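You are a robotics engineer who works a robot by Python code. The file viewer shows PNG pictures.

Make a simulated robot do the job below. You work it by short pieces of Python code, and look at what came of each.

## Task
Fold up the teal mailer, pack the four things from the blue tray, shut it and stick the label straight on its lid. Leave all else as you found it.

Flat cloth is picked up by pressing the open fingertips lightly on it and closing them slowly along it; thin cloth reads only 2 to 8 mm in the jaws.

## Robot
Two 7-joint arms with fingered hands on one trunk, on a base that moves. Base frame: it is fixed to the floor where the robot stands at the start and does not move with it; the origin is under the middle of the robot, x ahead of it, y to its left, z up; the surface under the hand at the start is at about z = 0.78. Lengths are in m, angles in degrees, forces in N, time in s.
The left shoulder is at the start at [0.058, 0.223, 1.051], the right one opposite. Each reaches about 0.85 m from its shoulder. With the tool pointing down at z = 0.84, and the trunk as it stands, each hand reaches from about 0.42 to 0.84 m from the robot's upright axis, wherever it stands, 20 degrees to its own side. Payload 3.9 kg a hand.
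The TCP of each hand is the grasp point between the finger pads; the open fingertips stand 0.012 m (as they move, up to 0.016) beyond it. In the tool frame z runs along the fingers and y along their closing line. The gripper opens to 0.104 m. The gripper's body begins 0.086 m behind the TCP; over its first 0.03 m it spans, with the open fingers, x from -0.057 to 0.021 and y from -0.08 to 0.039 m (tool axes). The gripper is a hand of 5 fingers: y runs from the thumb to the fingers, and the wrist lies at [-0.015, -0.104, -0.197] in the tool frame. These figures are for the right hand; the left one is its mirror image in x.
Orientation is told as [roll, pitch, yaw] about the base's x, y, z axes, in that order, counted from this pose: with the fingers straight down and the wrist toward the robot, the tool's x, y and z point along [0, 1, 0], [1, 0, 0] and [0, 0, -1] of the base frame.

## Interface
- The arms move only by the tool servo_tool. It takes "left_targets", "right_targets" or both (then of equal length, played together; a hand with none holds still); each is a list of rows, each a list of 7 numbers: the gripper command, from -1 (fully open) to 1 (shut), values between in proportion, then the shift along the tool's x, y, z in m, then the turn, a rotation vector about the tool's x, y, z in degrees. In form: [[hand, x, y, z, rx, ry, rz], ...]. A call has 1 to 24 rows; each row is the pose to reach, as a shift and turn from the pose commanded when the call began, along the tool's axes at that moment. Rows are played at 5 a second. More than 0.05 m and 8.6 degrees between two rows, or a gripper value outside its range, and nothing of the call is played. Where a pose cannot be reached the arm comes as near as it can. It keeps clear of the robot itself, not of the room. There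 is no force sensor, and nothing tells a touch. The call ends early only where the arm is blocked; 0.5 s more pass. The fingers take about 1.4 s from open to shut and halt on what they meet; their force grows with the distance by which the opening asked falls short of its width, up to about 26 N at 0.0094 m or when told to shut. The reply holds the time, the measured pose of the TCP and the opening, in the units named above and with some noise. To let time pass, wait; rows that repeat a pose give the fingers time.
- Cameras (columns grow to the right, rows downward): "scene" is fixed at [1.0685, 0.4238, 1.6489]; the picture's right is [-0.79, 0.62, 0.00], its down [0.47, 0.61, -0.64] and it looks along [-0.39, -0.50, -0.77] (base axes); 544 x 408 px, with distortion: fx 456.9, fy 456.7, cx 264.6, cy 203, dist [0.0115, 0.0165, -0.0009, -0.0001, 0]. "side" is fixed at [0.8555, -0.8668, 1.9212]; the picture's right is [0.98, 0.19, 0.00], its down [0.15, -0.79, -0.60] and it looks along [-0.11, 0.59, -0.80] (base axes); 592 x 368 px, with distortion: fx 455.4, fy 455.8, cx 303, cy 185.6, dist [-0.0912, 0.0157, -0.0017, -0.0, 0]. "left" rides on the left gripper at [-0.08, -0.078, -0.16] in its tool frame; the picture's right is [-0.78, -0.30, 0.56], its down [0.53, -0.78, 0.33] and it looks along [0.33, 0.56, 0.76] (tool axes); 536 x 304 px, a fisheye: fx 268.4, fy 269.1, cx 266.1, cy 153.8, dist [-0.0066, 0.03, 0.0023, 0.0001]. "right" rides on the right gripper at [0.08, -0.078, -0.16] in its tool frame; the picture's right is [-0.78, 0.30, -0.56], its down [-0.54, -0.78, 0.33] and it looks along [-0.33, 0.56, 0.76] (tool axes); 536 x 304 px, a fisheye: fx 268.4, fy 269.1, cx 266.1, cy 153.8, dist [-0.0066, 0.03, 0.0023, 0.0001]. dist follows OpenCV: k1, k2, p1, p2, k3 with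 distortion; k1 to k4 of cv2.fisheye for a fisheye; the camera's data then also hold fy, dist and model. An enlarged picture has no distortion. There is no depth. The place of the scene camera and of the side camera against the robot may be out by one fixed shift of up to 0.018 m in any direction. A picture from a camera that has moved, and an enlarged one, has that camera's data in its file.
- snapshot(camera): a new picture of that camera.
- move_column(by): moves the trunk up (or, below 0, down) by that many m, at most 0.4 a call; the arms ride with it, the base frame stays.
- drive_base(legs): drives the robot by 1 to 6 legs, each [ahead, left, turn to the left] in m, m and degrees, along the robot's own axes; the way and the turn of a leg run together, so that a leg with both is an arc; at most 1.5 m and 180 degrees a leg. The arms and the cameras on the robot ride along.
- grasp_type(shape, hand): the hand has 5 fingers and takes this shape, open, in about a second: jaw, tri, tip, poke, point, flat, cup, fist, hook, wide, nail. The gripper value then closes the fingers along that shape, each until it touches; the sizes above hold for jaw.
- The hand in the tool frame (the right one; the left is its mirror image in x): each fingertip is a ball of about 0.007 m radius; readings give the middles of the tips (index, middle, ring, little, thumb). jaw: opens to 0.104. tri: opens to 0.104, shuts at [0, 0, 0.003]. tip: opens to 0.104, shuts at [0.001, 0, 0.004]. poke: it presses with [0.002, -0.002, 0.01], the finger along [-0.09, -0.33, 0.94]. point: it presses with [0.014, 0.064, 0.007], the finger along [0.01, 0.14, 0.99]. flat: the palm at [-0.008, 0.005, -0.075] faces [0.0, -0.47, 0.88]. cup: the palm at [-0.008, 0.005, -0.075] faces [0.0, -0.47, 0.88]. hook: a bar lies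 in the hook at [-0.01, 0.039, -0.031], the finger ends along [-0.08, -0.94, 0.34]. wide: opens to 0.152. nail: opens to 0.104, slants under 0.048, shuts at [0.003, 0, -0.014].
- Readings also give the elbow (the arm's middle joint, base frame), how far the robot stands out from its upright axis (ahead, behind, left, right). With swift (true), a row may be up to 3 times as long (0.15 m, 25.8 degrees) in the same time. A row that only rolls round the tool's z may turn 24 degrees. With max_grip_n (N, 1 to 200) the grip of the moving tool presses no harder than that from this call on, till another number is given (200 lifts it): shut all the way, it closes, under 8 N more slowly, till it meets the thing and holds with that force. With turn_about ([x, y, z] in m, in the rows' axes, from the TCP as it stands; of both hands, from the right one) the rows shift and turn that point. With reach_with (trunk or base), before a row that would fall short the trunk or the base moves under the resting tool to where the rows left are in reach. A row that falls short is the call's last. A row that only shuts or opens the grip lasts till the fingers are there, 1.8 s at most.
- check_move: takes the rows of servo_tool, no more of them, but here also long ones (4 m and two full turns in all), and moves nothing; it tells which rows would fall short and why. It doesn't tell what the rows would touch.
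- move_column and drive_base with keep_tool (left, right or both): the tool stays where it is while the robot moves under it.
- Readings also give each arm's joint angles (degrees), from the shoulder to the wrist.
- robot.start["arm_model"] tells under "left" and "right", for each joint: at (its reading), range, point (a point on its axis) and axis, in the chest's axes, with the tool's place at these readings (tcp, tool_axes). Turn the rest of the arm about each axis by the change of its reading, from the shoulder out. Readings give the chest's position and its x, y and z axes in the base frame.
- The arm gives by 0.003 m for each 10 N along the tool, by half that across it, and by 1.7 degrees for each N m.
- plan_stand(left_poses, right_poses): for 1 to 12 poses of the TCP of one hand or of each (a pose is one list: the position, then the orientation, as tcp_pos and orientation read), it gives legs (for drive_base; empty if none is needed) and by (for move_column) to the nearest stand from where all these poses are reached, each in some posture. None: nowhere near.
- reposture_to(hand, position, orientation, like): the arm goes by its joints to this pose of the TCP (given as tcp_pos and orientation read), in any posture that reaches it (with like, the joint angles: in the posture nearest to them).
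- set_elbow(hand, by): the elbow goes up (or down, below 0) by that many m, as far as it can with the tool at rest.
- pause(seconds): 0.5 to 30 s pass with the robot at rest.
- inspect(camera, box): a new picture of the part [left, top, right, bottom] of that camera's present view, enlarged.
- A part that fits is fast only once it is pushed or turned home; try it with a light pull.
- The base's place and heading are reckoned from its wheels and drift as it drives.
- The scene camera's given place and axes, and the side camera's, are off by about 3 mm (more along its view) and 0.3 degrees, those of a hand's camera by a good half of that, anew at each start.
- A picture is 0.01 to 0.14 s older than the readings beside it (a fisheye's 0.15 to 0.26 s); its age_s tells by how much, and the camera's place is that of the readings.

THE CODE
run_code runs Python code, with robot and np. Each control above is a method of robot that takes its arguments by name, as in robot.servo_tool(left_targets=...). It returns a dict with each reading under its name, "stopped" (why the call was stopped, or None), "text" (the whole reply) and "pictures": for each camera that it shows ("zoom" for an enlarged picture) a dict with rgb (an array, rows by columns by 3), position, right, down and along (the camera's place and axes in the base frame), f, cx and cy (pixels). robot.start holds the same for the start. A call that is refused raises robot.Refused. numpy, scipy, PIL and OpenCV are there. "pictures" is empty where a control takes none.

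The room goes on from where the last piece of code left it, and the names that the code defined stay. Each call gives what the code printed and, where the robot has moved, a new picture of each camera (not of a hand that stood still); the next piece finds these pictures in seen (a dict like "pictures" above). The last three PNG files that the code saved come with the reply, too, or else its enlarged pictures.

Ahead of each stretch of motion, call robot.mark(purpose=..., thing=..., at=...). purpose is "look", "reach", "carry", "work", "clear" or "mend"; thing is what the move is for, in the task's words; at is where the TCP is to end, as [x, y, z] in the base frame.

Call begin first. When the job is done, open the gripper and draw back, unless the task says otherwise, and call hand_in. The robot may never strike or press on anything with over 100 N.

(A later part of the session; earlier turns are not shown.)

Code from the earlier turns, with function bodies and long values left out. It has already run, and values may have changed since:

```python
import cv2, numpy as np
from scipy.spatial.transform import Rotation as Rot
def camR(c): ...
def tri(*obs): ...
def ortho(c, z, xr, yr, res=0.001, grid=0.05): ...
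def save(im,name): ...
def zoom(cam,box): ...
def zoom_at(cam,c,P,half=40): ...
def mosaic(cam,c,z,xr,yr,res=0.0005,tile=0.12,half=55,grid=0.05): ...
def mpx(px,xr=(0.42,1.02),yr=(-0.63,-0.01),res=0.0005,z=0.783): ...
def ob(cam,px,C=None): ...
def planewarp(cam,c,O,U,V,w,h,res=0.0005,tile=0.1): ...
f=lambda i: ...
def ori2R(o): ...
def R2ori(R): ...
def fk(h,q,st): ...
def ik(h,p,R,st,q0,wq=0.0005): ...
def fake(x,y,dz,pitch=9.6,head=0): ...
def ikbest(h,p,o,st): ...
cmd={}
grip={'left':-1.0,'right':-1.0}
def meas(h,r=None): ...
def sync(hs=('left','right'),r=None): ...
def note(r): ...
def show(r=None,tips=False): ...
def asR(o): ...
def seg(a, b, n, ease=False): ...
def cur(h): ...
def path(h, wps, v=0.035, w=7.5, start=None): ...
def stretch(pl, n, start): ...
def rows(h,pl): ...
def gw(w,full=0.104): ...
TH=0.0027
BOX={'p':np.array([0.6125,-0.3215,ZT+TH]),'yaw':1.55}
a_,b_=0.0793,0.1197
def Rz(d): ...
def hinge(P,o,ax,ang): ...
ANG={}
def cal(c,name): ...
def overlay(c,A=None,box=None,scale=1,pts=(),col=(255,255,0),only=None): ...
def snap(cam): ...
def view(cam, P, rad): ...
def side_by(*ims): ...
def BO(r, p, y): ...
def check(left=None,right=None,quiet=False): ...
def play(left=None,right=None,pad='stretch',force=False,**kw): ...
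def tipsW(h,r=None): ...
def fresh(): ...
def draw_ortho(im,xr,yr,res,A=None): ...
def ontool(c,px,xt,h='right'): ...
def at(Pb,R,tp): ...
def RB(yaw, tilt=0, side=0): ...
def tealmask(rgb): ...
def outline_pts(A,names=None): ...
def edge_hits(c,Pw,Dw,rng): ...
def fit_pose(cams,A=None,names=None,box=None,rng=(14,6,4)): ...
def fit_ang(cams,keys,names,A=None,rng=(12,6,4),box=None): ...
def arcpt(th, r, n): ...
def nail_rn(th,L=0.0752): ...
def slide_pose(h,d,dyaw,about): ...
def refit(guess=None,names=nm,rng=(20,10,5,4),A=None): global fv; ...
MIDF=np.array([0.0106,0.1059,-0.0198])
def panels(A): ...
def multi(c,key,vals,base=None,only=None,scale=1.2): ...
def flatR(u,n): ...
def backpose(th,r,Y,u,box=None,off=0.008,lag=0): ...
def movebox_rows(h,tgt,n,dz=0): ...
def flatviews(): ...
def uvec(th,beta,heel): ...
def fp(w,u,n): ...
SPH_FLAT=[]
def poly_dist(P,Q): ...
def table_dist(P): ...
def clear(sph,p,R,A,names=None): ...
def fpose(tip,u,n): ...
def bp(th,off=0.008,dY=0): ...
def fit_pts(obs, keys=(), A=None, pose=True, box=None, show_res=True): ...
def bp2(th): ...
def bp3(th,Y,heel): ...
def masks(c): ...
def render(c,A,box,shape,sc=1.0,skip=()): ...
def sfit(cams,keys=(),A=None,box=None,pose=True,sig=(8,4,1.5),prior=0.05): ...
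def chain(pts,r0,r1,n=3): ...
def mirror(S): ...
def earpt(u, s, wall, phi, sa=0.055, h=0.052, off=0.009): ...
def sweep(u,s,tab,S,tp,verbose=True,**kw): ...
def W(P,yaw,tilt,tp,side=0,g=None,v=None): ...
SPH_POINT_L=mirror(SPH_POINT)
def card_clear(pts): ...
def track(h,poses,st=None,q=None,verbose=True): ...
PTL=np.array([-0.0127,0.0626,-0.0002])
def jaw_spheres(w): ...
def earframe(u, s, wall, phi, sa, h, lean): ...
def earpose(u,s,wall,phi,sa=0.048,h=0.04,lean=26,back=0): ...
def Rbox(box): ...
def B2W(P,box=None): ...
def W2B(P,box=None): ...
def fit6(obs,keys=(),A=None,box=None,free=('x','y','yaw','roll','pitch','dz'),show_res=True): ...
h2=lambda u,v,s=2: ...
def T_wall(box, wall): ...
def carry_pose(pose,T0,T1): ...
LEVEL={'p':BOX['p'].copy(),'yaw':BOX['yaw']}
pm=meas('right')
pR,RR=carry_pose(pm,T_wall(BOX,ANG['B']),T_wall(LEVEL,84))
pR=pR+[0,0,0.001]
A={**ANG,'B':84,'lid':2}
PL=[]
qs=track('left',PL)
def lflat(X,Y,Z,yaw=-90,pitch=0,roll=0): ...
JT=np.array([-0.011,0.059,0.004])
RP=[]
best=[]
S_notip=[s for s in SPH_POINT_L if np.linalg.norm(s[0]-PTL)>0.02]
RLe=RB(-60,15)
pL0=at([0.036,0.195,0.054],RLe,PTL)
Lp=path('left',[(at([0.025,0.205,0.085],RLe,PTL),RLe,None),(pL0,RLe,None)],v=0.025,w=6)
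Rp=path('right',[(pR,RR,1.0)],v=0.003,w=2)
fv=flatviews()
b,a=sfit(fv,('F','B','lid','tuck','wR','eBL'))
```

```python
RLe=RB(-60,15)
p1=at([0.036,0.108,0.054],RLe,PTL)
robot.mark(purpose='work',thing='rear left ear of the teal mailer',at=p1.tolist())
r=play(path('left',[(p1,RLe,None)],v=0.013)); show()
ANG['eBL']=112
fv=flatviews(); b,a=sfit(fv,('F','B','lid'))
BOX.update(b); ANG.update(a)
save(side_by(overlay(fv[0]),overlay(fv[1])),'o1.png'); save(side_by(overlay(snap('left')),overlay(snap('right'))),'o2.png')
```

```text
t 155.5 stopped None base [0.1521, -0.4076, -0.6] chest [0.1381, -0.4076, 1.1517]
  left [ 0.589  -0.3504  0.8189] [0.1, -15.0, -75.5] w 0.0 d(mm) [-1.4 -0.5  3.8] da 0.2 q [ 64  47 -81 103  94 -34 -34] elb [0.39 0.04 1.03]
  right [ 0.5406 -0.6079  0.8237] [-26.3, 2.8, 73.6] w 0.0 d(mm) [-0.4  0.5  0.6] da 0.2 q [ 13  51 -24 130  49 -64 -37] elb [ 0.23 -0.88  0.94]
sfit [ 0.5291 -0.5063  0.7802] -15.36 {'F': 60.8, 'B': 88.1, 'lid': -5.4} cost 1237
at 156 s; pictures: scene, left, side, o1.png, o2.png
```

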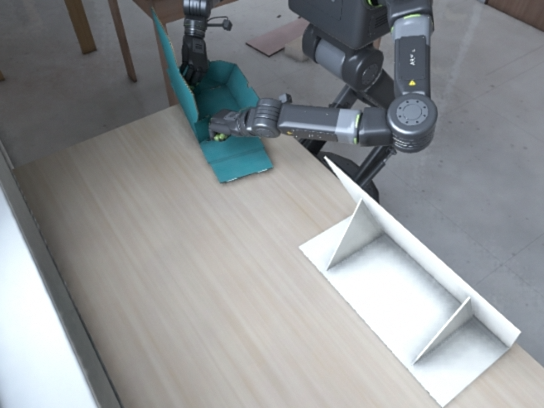

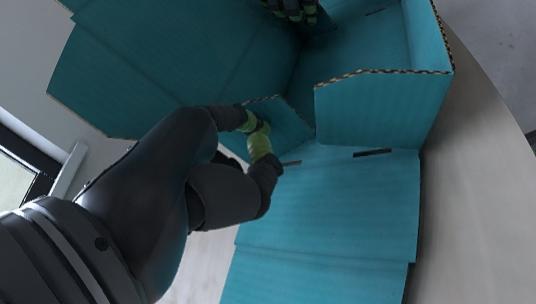

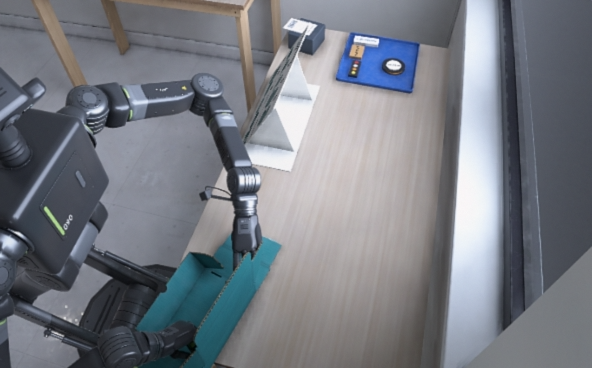

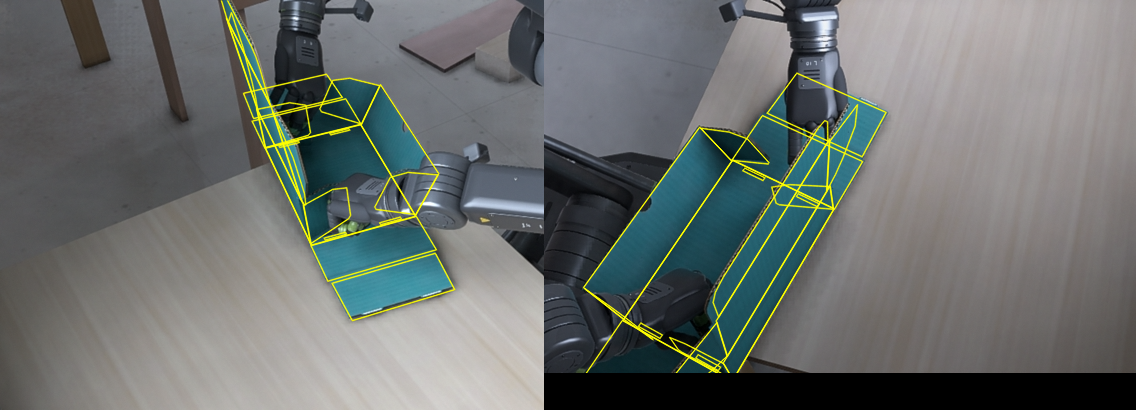

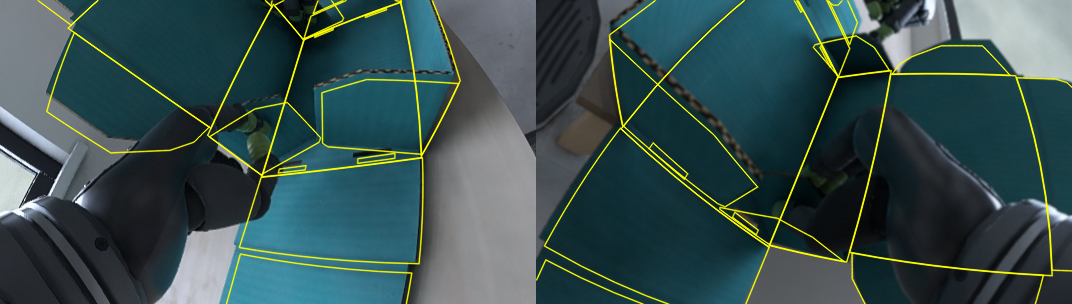

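```python
RLe=RB(-60,15)
wp=[(at([0.039,0.085,0.053],RLe,PTL),RLe,None,0.012),(at([0.045,0.068,0.053],RLe,PTL),RLe,None,0.009),
    (at([0.034,0.10,0.056],RLe,PTL),RLe,None,0.017),(at([0.03,0.14,0.07],RLe,PTL),RLe,None,0.022),(at([0.01,0.165,0.12],RB(-70,22),PTL),RB(-70,22),None,0.03)]
Lp=path('left',wp)
for p,R,g in Lp: print(W2B(p+R@PTL).round(3),{k:v for k,v in clear(S_notip,p,R,ANG,names=('wL','lid','eFL','F','B')).items() if v<20})
robot.mark(purpose='work',thing='rear left ear of the teal mailer',at=Lp[-1][0].tolist())
r=play(Lp); show()
ANG['eBL']=80
fv=flatviews(); b,a=sfit(fv,('F','B','lid'))
BOX.update(b); ANG.update(a)
save(side_by(overlay(fv[0]),overlay(fv[1])),'o1.png'); save(side_by(overlay(snap('left')),overlay(snap('right'))),'o2.png')
```

```text
[0.038 0.097 0.053] {'wL': 18}
[0.039 0.085 0.053] {'wL': 13}
[0.041 0.079 0.053] {'wL': 10}
[0.043 0.074 0.053] {'wL': 8}
[0.045 0.068 0.053] {'B': 15, 'wL': 5}
[0.039 0.084 0.055] {'wL': 13}
[0.034 0.1   0.056] {}
[0.032 0.12  0.063] {}
[0.03 0.14 0.07] {}
[0.02  0.152 0.095] {}
[0.01  0.165 0.12 ] {}
t 158.4 stopped None base [0.1521, -0.4077, -0.6] chest [0.1379, -0.4074, 1.1513]
  left [ 0.5884 -0.2907  0.8759] [0.0, -22.2, -85.1] w 0.0959 d(mm) [-2.   0.3  2. ] da 0.3 q [ 60  54 -68 100 121 -49 -64] elb [0.36 0.07 1.04]
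  right [ 0.5401 -0.6078  0.824 ] [-26.2, 2.7, 73.6] w 0.0 d(mm) [-0.9  0.6  0.9] da 0.2 q [ 13  51 -24 130  49 -64 -37] elb [ 0.23 -0.88  0.94]
sfit [ 0.5382 -0.5037  0.7802] -19.94 {'F': 59.3, 'B': 93.5, 'lid': -10.9} cost 1101
at 158 s; pictures: scene, left, side, o1.png, o2.png
```

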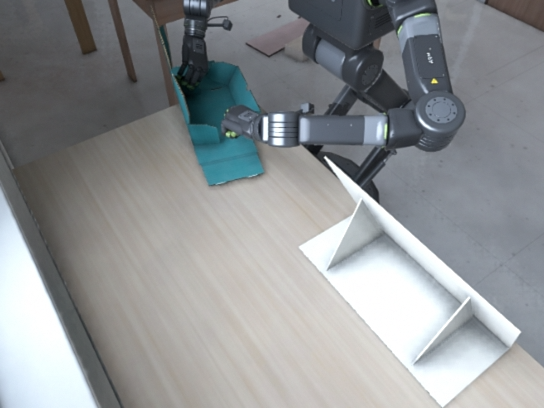

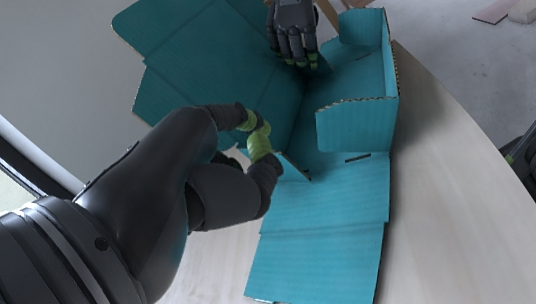

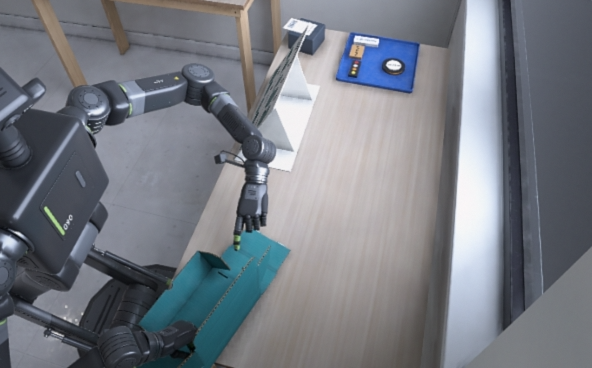

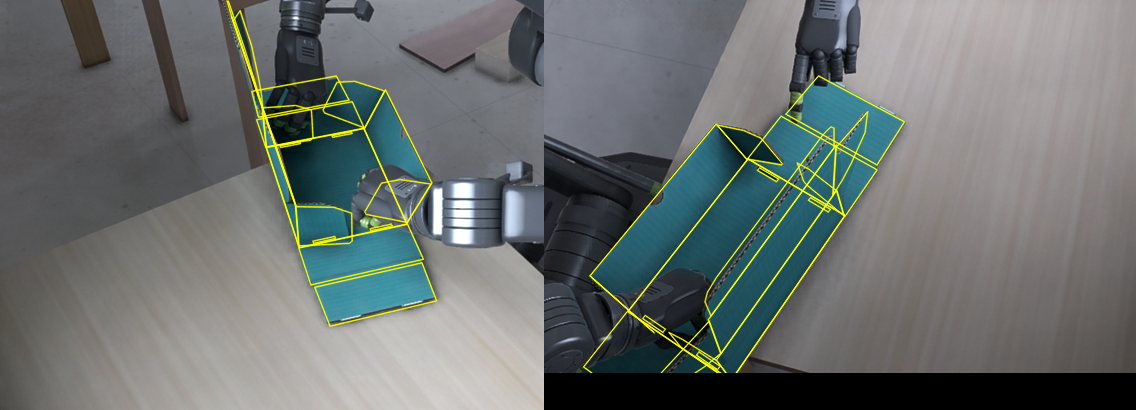

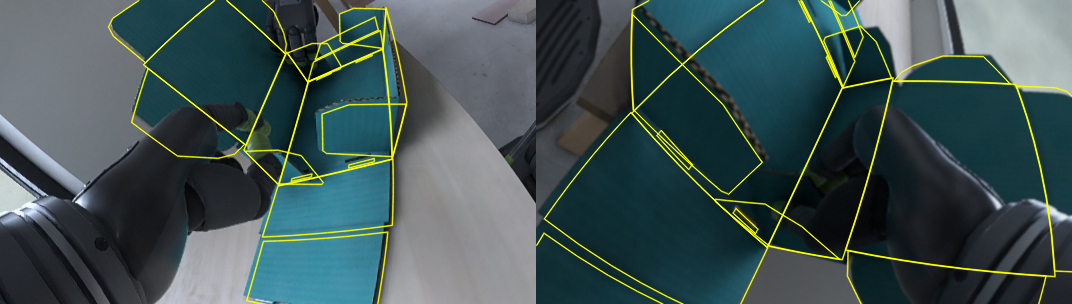

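```python
c1=cal(zoom('scene',[150,50,300,200]),'scene'); c2=cal(zoom('side',[130,220,310,368]),'side'); c3=zoom('left',[200,0,440,304])
def ov(c,s=2,**k): return overlay(c,scale=s,**k)
def up(c,s=2): return cv2.resize(np.asarray(c['rgb']),None,fx=s,fy=s,interpolation=cv2.INTER_CUBIC)
save(up(c1),'o1.png'); save(up(c2),'o2.png'); save(up(c3,3),'o3.png')
```

```text
at 158 s; pictures: o1.png, o2.png, o3.png
```

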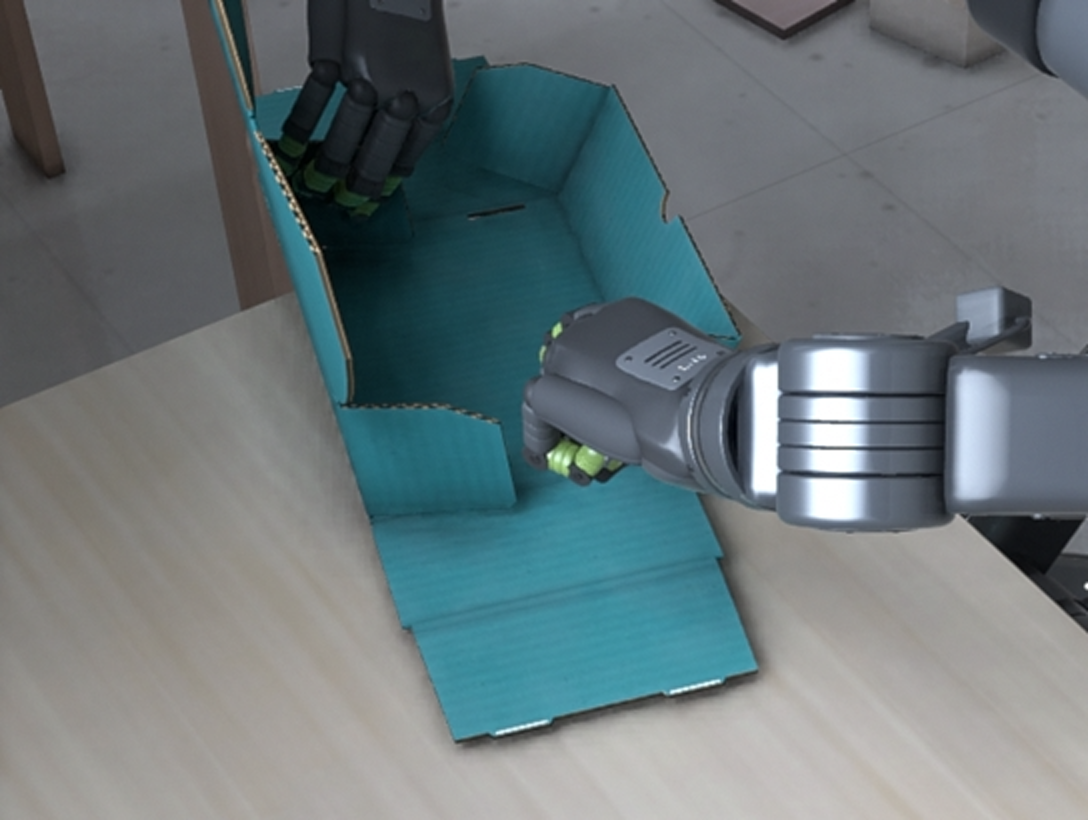

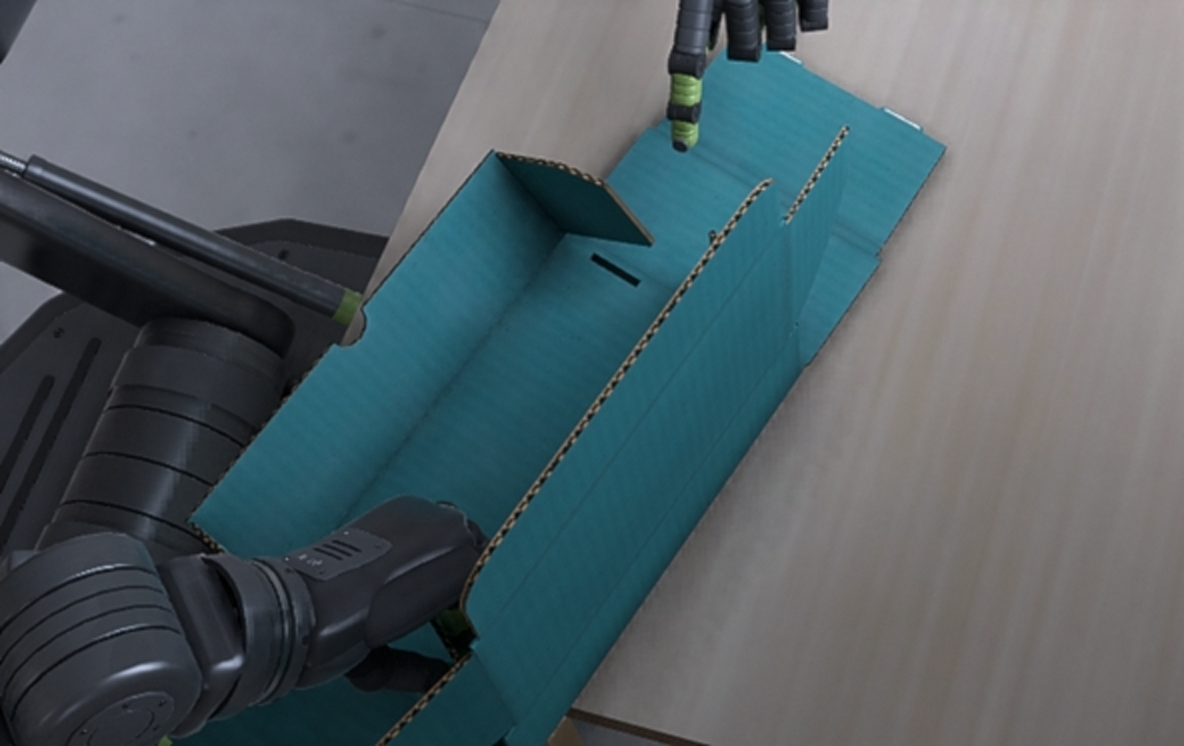

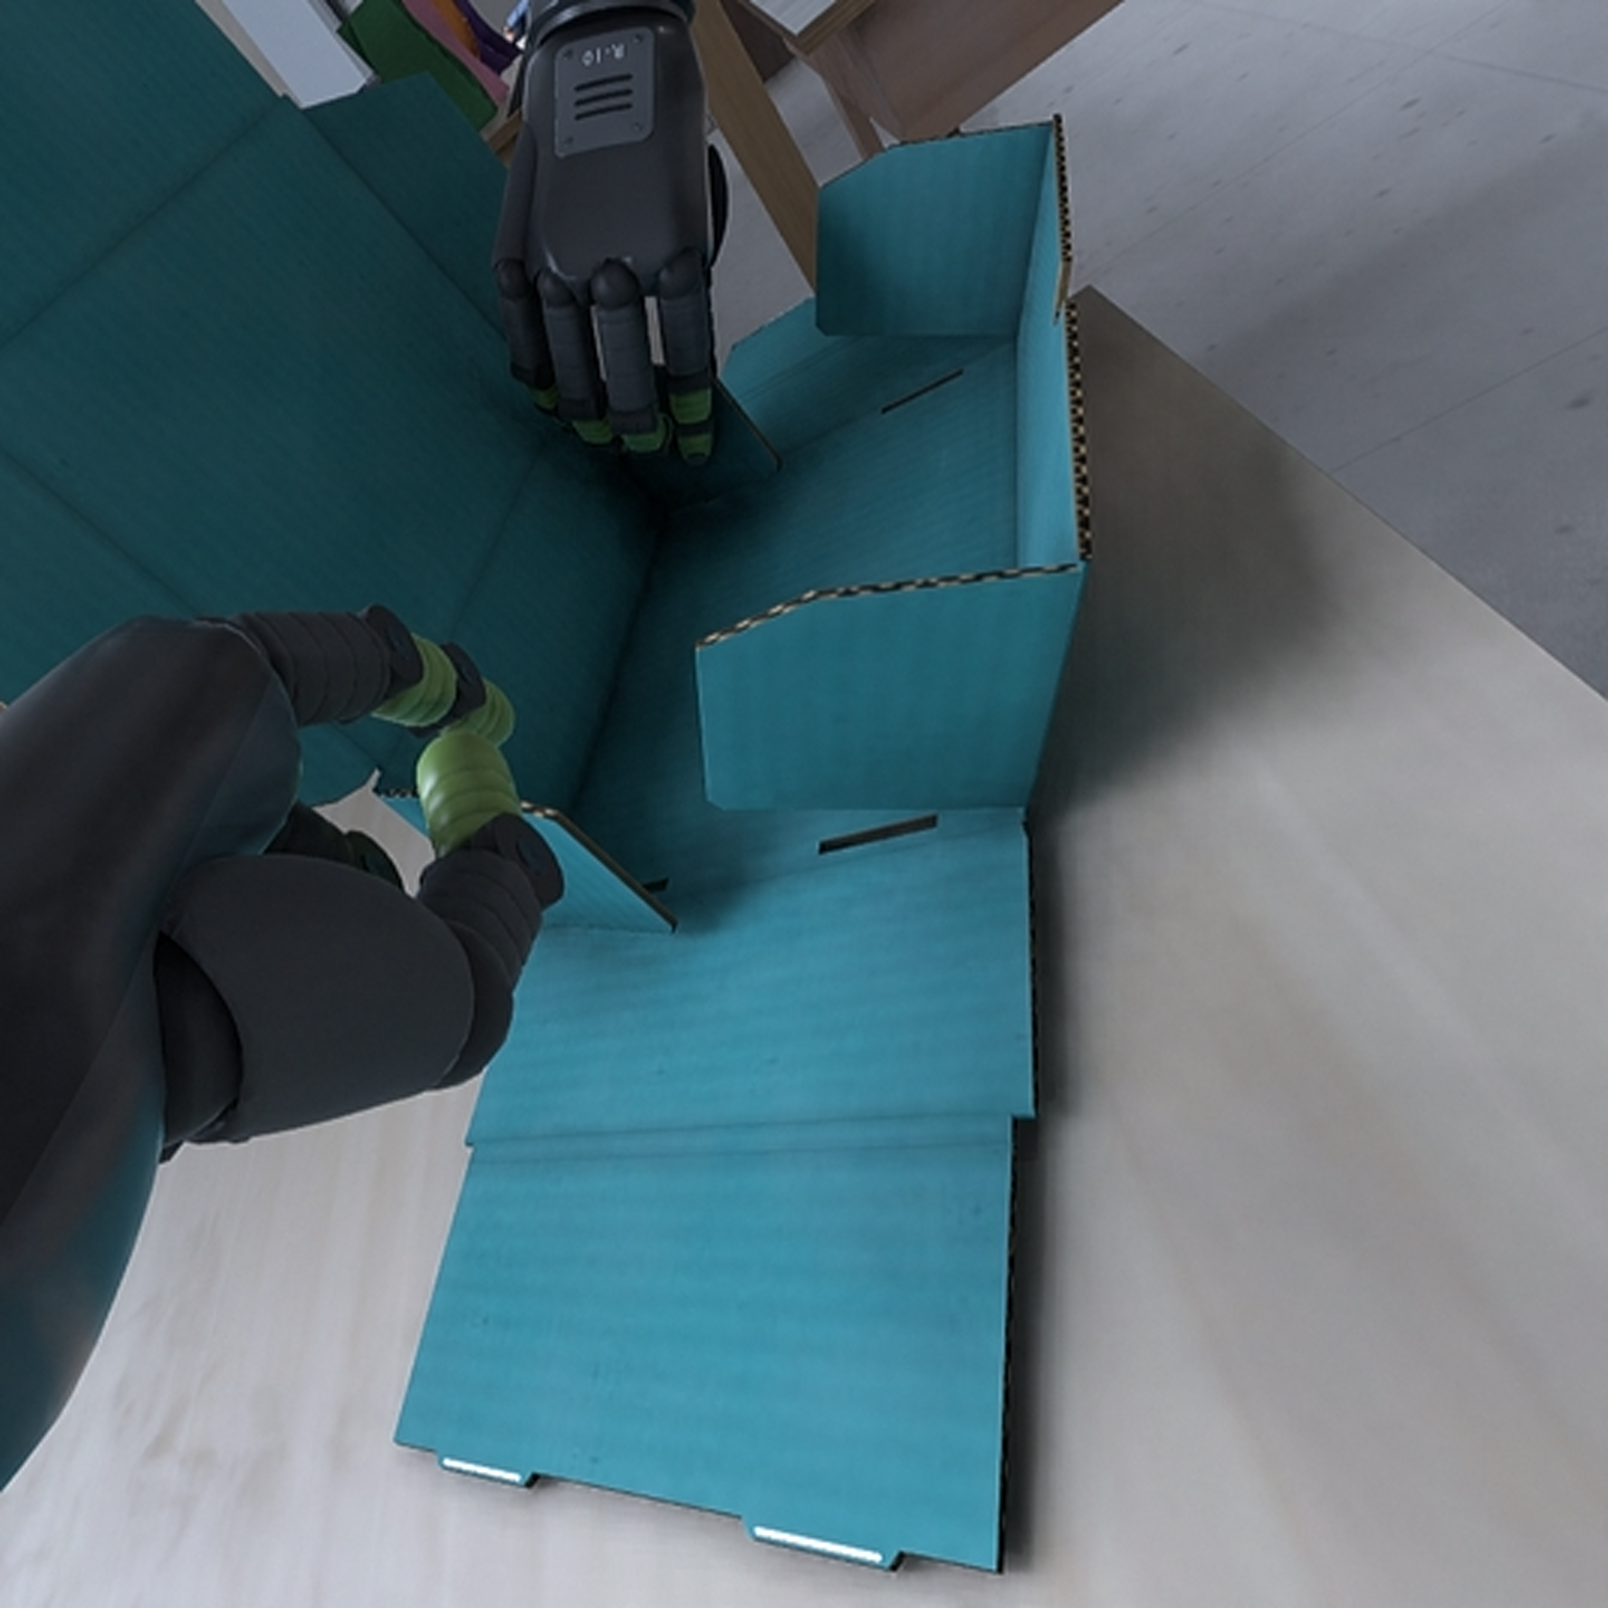

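```python
h3=lambda u,v:h2(u,v,3)
SL=lambda u,s:np.array([u*0.042,s*0.115,TH])
obs=[(c3,'iL',1,h3(1001,1571)),(c3,'iL',2,h3(395,1440)),(c3,'oL',1,h3(1033,1115)),(c3,'oL',2,h3(467,1143)),(c3,'oL',0,h3(1026,822)),(c3,'F',2,h3(1083,563)),(c3,'F',1,h3(1057,117)),
(c3,'eFL',3,h3(698,647)),(c3,'eFL',2,h3(707,797)),(c3,'eFL',4,h3(812,594)),(c3,'eFR',3,h3(819,187)),(c3,'eFR',2,h3(818,324)),(c3,'eBL',2,h3(674,925)),(c3,'eBL',3,h3(556,812)),(c3,'B',2,h3(378,790)),(c3,None,SL(-1,1),h3(878,835)),(c3,None,SL(-1,-1),h3(922,391)),(c3,'eBR',2,h3(779,462)),
(c1,'iL',1,h2(758,670)),(c1,'iL',2,h2(455,740)),(c1,'oL',1,h2(722,555)),(c1,'oL',2,h2(402,627)),(c1,'oL',3,h2(371,520)),(c1,'F',1,h2(611,86)),(c1,'F',2,h2(739,337)),(c1,'B',2,h2(343,403)),(c1,'eBL',3,h2(498,422)),(c1,'eBL',2,h2(516,497)),(c1,None,SL(-1,-1),h2(497,212)),(c1,'wL',4,h2(317,250)),(c1,'wL',3,h2(350,360)),(c1,'eFR',4,h2(528,65)),
(c2,'iL',2,h2(945,147)),(c2,'oL',2,h2(881,256)),(c2,'oL',3,h2(807,366)),(c2,'F',2,h2(494,151)),(c2,'F',1,h2(191,520)),(c2,'eFL',3,h2(604,180)),(c2,'eFL',2,h2(652,242)),(c2,None,SL(-1,1),h2(616,270)),(c2,'wL',4,h2(847,127)),(c2,'lid',2,h2(786,220)),(c2,'lid',1,h2(470,650))]
b6,a6=fit6(obs,keys=('F','B','eBL','eFL','eFR','eBR','lid','wL'))
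save(ov(c1,2,A=a6,box=b6),'o1.png'); save(ov(c2,2,A=a6,box=b6),'o2.png'); save(ov(c3,2,A=a6,box=b6),'o3.png')
```

```text
{'p': array([ 0.538 , -0.5054,  0.7802]), 'yaw': np.float64(-20.2749), 'roll': np.float64(1.3182), 'pitch': np.float64(-0.0279), 'dz': np.float64(0.0023)} {'F': 61.2, 'B': 85.1, 'eBL': 72.7, 'eFL': 83.0, 'eFR': 83.3, 'eBR': 110.7, 'lid': -1.6, 'wL': 9.3} 
 res mm [[-2.4, 2.1], [-4.5, 1.9], [-0.4, -1.0], [-2.0, -0.7], [0.7, -0.1], [1.9, -0.9], [1.5, -1.2], [-0.0, 0.0], [0.5, 0.9], [0.0, 0.9], [0.9, 0.3], [-0.2, 1.3], [1.0, -0.3], [0.1, 0.4], [-2.4, 0.1], [0.2, 1.7], [0.4, 1.9], [1.1, 0.6], [-0.8, -1.8], [-0.1, -1.8], [-1.0, -1.5], [0.2, -2.2], [-0.7, 0.5], [1.0, -1.3], [0.4, -0.2], [-2.7, 0.4], [0.7, -0.3], [0.3, 1.1], [-1.0, -0.3], [-0.0, 3.5], [-0.0, 1.3], [-2.0, -1.4], [-0.7, -2.5], [-2.0, 2.0], [-3.5, 2.8], [-1.1, 0.3], [-1.0, 0.0], [0.4, 2.5], [1.2, 0.6], [-0.3, 0.6], [-1.1, -0.7], [0.2, -0.7], [3.5, -1.9]]
at 158 s; pictures: o1.png, o2.png, o3.png
```

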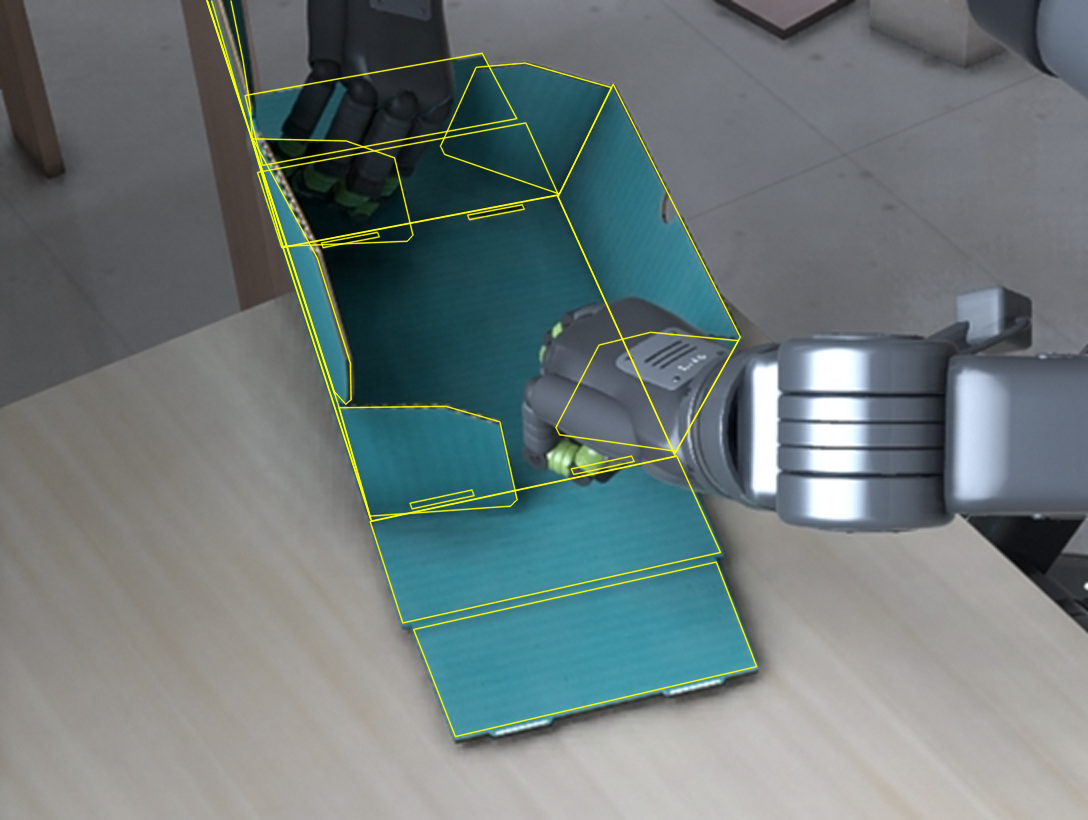

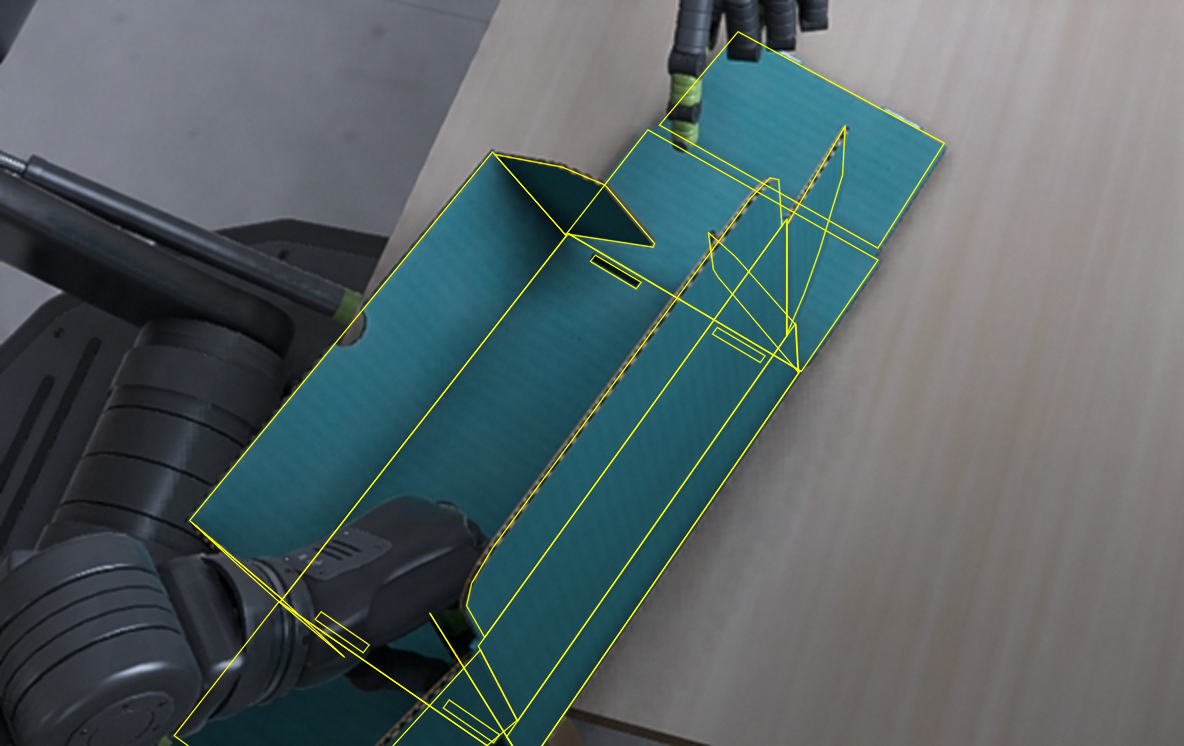

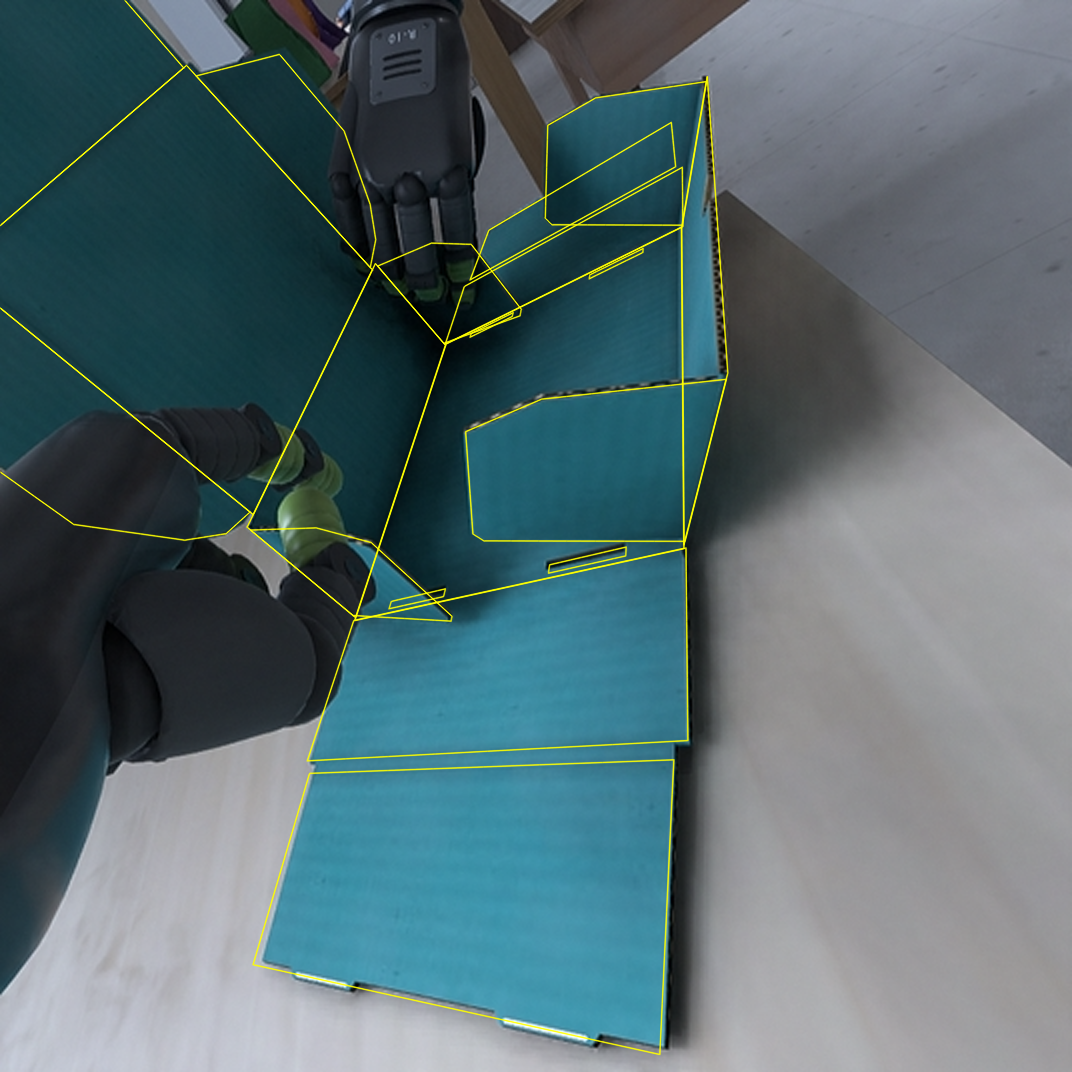

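```python
BOX.clear(); BOX.update({'p':b6['p'].copy(),'yaw':b6['yaw']}); ANG.update(a6)
SPH_FLAT_L=mirror(SPH_FLAT)
print('now',clear(SPH_FLAT_L,*cmd['left'],ANG))
print([ (s[0].round(4).tolist(),round(float(s[1]),4)) for s in SPH_FLAT[:15]])
for X,Y,Z,yaw,pitch,roll in [(-0.07,0.075,0.125,-85,3,0),(-0.012,0.068,0.079,-85,3,5),(-0.012,0.068,0.079,-85,3,-5)]:
    p,R=lflat(X,Y,Z,yaw,pitch,roll); print(W2B(p).round(3),R2ori(R)); track('left',[(p,R)])
    C=W2B(np.array([s[0] for s in SPH_FLAT_L])@R.T+p); print(C[[0,3,5,6,9,11,12,15,17,18,21,23]].round(3).tolist())
    print(clear(SPH_FLAT_L,p,R,{**ANG,'F':90 if Z<0.1 else 61,'B':84}))
```

```text
now {'base': 139, 'F': 111, 'eFL': 67, 'eFR': 270, 'B': 88, 'eBL': 66, 'eBR': 240, 'lid': 66, 'tuck': 109, 'wL': 32, 'wR': 254, 'oL': 137, 'iL': 139, 'oR': 292, 'iR': 366, 'table': 140}
[([0.004, 0.0283, -0.0762], 0.009), ([0.0054, 0.0415, -0.0653], 0.009), ([0.0069, 0.0547, -0.0544], 0.009), ([0.0083, 0.0678, -0.0434], 0.009), ([0.0098, 0.081, -0.0325], 0.009), ([0.0112, 0.0942, -0.0216], 0.009), ([-0.014, 0.0283, -0.0762], 0.009), ([-0.0133, 0.043, -0.064], 0.009), ([-0.0125, 0.0577, -0.0519], 0.009), ([-0.0118, 0.0723, -0.0397], 0.009), ([-0.011, 0.087, -0.0276], 0.009), ([-0.0103, 0.1017, -0.0154], 0.009), ([-0.03, 0.0283, -0.0762], 0.009), ([-0.0304, 0.0415, -0.065], 0.009), ([-0.0309, 0.0547, -0.0539], 0.009)]
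[-0.088  0.161  0.062] [   0.      -25.0253 -105.2749]
  e 0.000 0.0 [ 54.  50. -70. 101. 125. -58. -79.] elb [0.36 0.06 1.01] wr [ 0.57 -0.16  0.97] card 0.065
[[-0.093, 0.168, 0.143], [-0.093, 0.118, 0.13], [-0.093, 0.084, 0.122], [-0.075, 0.169, 0.143], [-0.072, 0.114, 0.129], [-0.07, 0.077, 0.119], [-0.059, 0.171, 0.143], [-0.053, 0.121, 0.13], [-0.049, 0.088, 0.121], [-0.043, 0.172, 0.143], [-0.035, 0.138, 0.129], [-0.03, 0.115, 0.119]]
{'base': 108, 'F': 49, 'eFL': 26, 'eFR': 194, 'B': 116, 'eBL': 64, 'eBR': 187, 'lid': 113, 'tuck': 169, 'wL': 111, 'wR': 234, 'oL': 108, 'iL': 120, 'oR': 220, 'iR': 293, 'table': 110}
[-0.024  0.155  0.016] [   5.5069  -24.9125 -107.8628]
  e 0.000 0.0 [ 54.  39. -69.  84. 123. -60. -89.] elb [0.39 0.01 0.98] wr [ 0.62 -0.18  0.93] card 0.059
[[-0.036, 0.161, 0.096], [-0.035, 0.111, 0.083], [-0.034, 0.078, 0.074], [-0.018, 0.162, 0.098], [-0.014, 0.107, 0.083], [-0.012, 0.07, 0.073], [-0.002, 0.163, 0.099], [0.005, 0.114, 0.085], [0.009, 0.081, 0.076], [0.014, 0.165, 0.1], [0.022, 0.13, 0.086], [0.028, 0.107, 0.077]]
{'base': 62, 'F': -3, 'eFL': -5, 'eFR': 186, 'B': 50, 'eBL': 7, 'eBR': 155, 'lid': 50, 'tuck': 160, 'wL': 50, 'wR': 197, 'oL': 62, 'iL': 69, 'oR': 193, 'iR': 272, 'table': 64}
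[-0.036  0.154  0.017] [  -5.5069  -24.9125 -102.687 ]
  e 0.000 0.0 [ 55.  38. -71.  82. 125. -64. -82.] elb [0.4  0.   0.99] wr [ 0.63 -0.18  0.93] card 0.058
[[-0.034, 0.161, 0.098], [-0.034, 0.111, 0.086], [-0.035, 0.077, 0.078], [-0.016, 0.162, 0.097], [-0.014, 0.107, 0.083], [-0.013, 0.07, 0.073], [0.0, 0.164, 0.096], [0.005, 0.114, 0.082], [0.008, 0.081, 0.073], [0.016, 0.165, 0.094], [0.022, 0.131, 0.079], [0.027, 0.108, 0.07]]
{'base': 58, 'F': 0, 'eFL': 1, 'eFR': 185, 'B': 50, 'eBL': 1, 'eBR': 155, 'lid': 52, 'tuck': 162, 'wL': 53, 'wR': 197, 'oL': 59, 'iL': 73, 'oR': 193, 'iR': 272, 'table': 61}
at 158 s; pictures: none, as the robot has not moved
```

```python
IXL=np.array([-0.0075,0.061,-0.049])
def lpress(X,Z,Y=0.124,yaw=-88,pitch=-9,roll=5):
    p,R=lflat(0,0,0,yaw,pitch,roll); return B2W([X,Y,Z])-R@IXL,R
p,R=lpress(-0.026,0.078)
C=W2B(np.array([s[0] for s in SPH_FLAT_L])@R.T+p); print(C[:30].round(3).tolist())
print(clear(SPH_FLAT_L,p,R,{**ANG,'F':90,'B':84}))
pre=lpress(-0.073,0.112)
Lp=path('left',[(pre[0],pre[1],-1.0)],v=0.025,w=6)
for q in Lp: print({k:v for k,v in clear(SPH_FLAT_L,q[0],q[1],ANG).items() if v<30})
track('left',[pre,(p,R)])
robot.mark(purpose='reach',thing='left ears of the teal mailer',at=pre[0].tolist())
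r=note(robot.grasp_type(shape='flat',hand='left')); grip['left']=-1.0
r=play(Lp); show(tips=True)
print(W2B(tipsW('left')).round(4))
c1=cal(zoom('scene',[150,50,300,200]),'scene'); c2=cal(zoom('side',[130,200,330,368]),'side')
pts=list(np.array([s[0] for s in SPH_FLAT_L[:30]])@meas('left')[1].T+meas('left')[0])
save(ov(c1,2,pts=pts),'o1.png'); save(ov(c2,2,pts=pts),'o2.png'); save(ov(snap('left'),2,pts=pts),'o3.png')
```

```text
[[-0.025, 0.167, 0.08], [-0.025, 0.149, 0.079], [-0.026, 0.132, 0.079], [-0.026, 0.115, 0.078], [-0.027, 0.098, 0.077], [-0.027, 0.081, 0.076], [-0.007, 0.167, 0.082], [-0.007, 0.148, 0.081], [-0.006, 0.129, 0.08], [-0.006, 0.11, 0.079], [-0.006, 0.091, 0.078], [-0.006, 0.072, 0.077], [0.009, 0.168, 0.083], [0.01, 0.151, 0.082], [0.012, 0.134, 0.081], [0.013, 0.117, 0.08], [0.015, 0.099, 0.08], [0.016, 0.082, 0.079], [0.025, 0.169, 0.085], [0.027, 0.157, 0.082], [0.03, 0.144, 0.08], [0.032, 0.132, 0.078], [0.034, 0.12, 0.076], [0.036, 0.108, 0.074], [-0.029, 0.224, 0.062], [-0.036, 0.205, 0.063], [-0.044, 0.185, 0.063], [-0.051, 0.166, 0.064], [-0.058, 0.147, 0.065], [-0.066, 0.127, 0.066]]
{'base': 55, 'F': 7, 'eFL': -2, 'eFR': 189, 'B': 41, 'eBL': -4, 'eBR': 156, 'lid': 42, 'tuck': 163, 'wL': 42, 'wR': 196, 'oL': 45, 'iL': 40, 'oR': 197, 'iR': 275, 'table': 43}
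{}
{}
{}
{'eFL': 26}
{'F': 24, 'eFL': 17}
  e 0.000 0.0 [ 46.  41. -63.  87. 133. -65. -97.] elb [0.36 0.02 0.97] wr [ 0.6  -0.16  0.91] card 0.054
  e 0.000 0.0 [  49.   32.  -64.   70.  133.  -70. -103.] elb [ 0.39 -0.03  0.95] wr [ 0.64 -0.18  0.88] card 0.060
t 160.9 stopped None base [0.1521, -0.4076, -0.6] chest [0.1378, -0.4076, 1.1519]
  left [ 0.5308 -0.3496  0.8157] [6.2, -37.1, -111.2] w 0.0959 d(mm) [-0.8  0.1  1.1] da 0.2 q [ 47  42 -64  87 134 -64 -98] elb [0.36 0.02 0.97]
    tips [[-0.0119, 0.0958, -0.0247], [0.0111, 0.1057, -0.0188], [0.0331, 0.0984, -0.0241], [0.0554, 0.0751, -0.0359], [-0.0392, 0.0567, -0.0469]]
  right [ 0.5403 -0.6077  0.8237] [-26.2, 2.9, 73.7] w 0.0 d(mm) [-0.7  0.7  0.6] da 0.1 q [ 13  51 -24 130  49 -64 -37] elb [ 0.23 -0.88  0.94]
    tips [[0.0056, 0.0022, 0.0036], [-0.01, -0.0036, -0.0014], [-0.0265, -0.0015, -0.0028], [-0.0424, 0.0003, -0.0131], [0.0071, -0.0112, 0.0038]]
[[-0.0763  0.0815  0.1145]
 [-0.0529  0.0712  0.1178]
 [-0.0315  0.0813  0.1195]
 [-0.0101  0.108   0.1167]
 [-0.1051  0.1247  0.1062]]
at 161 s; pictures: scene, left, side, o1.png, o2.png, o3.png
```

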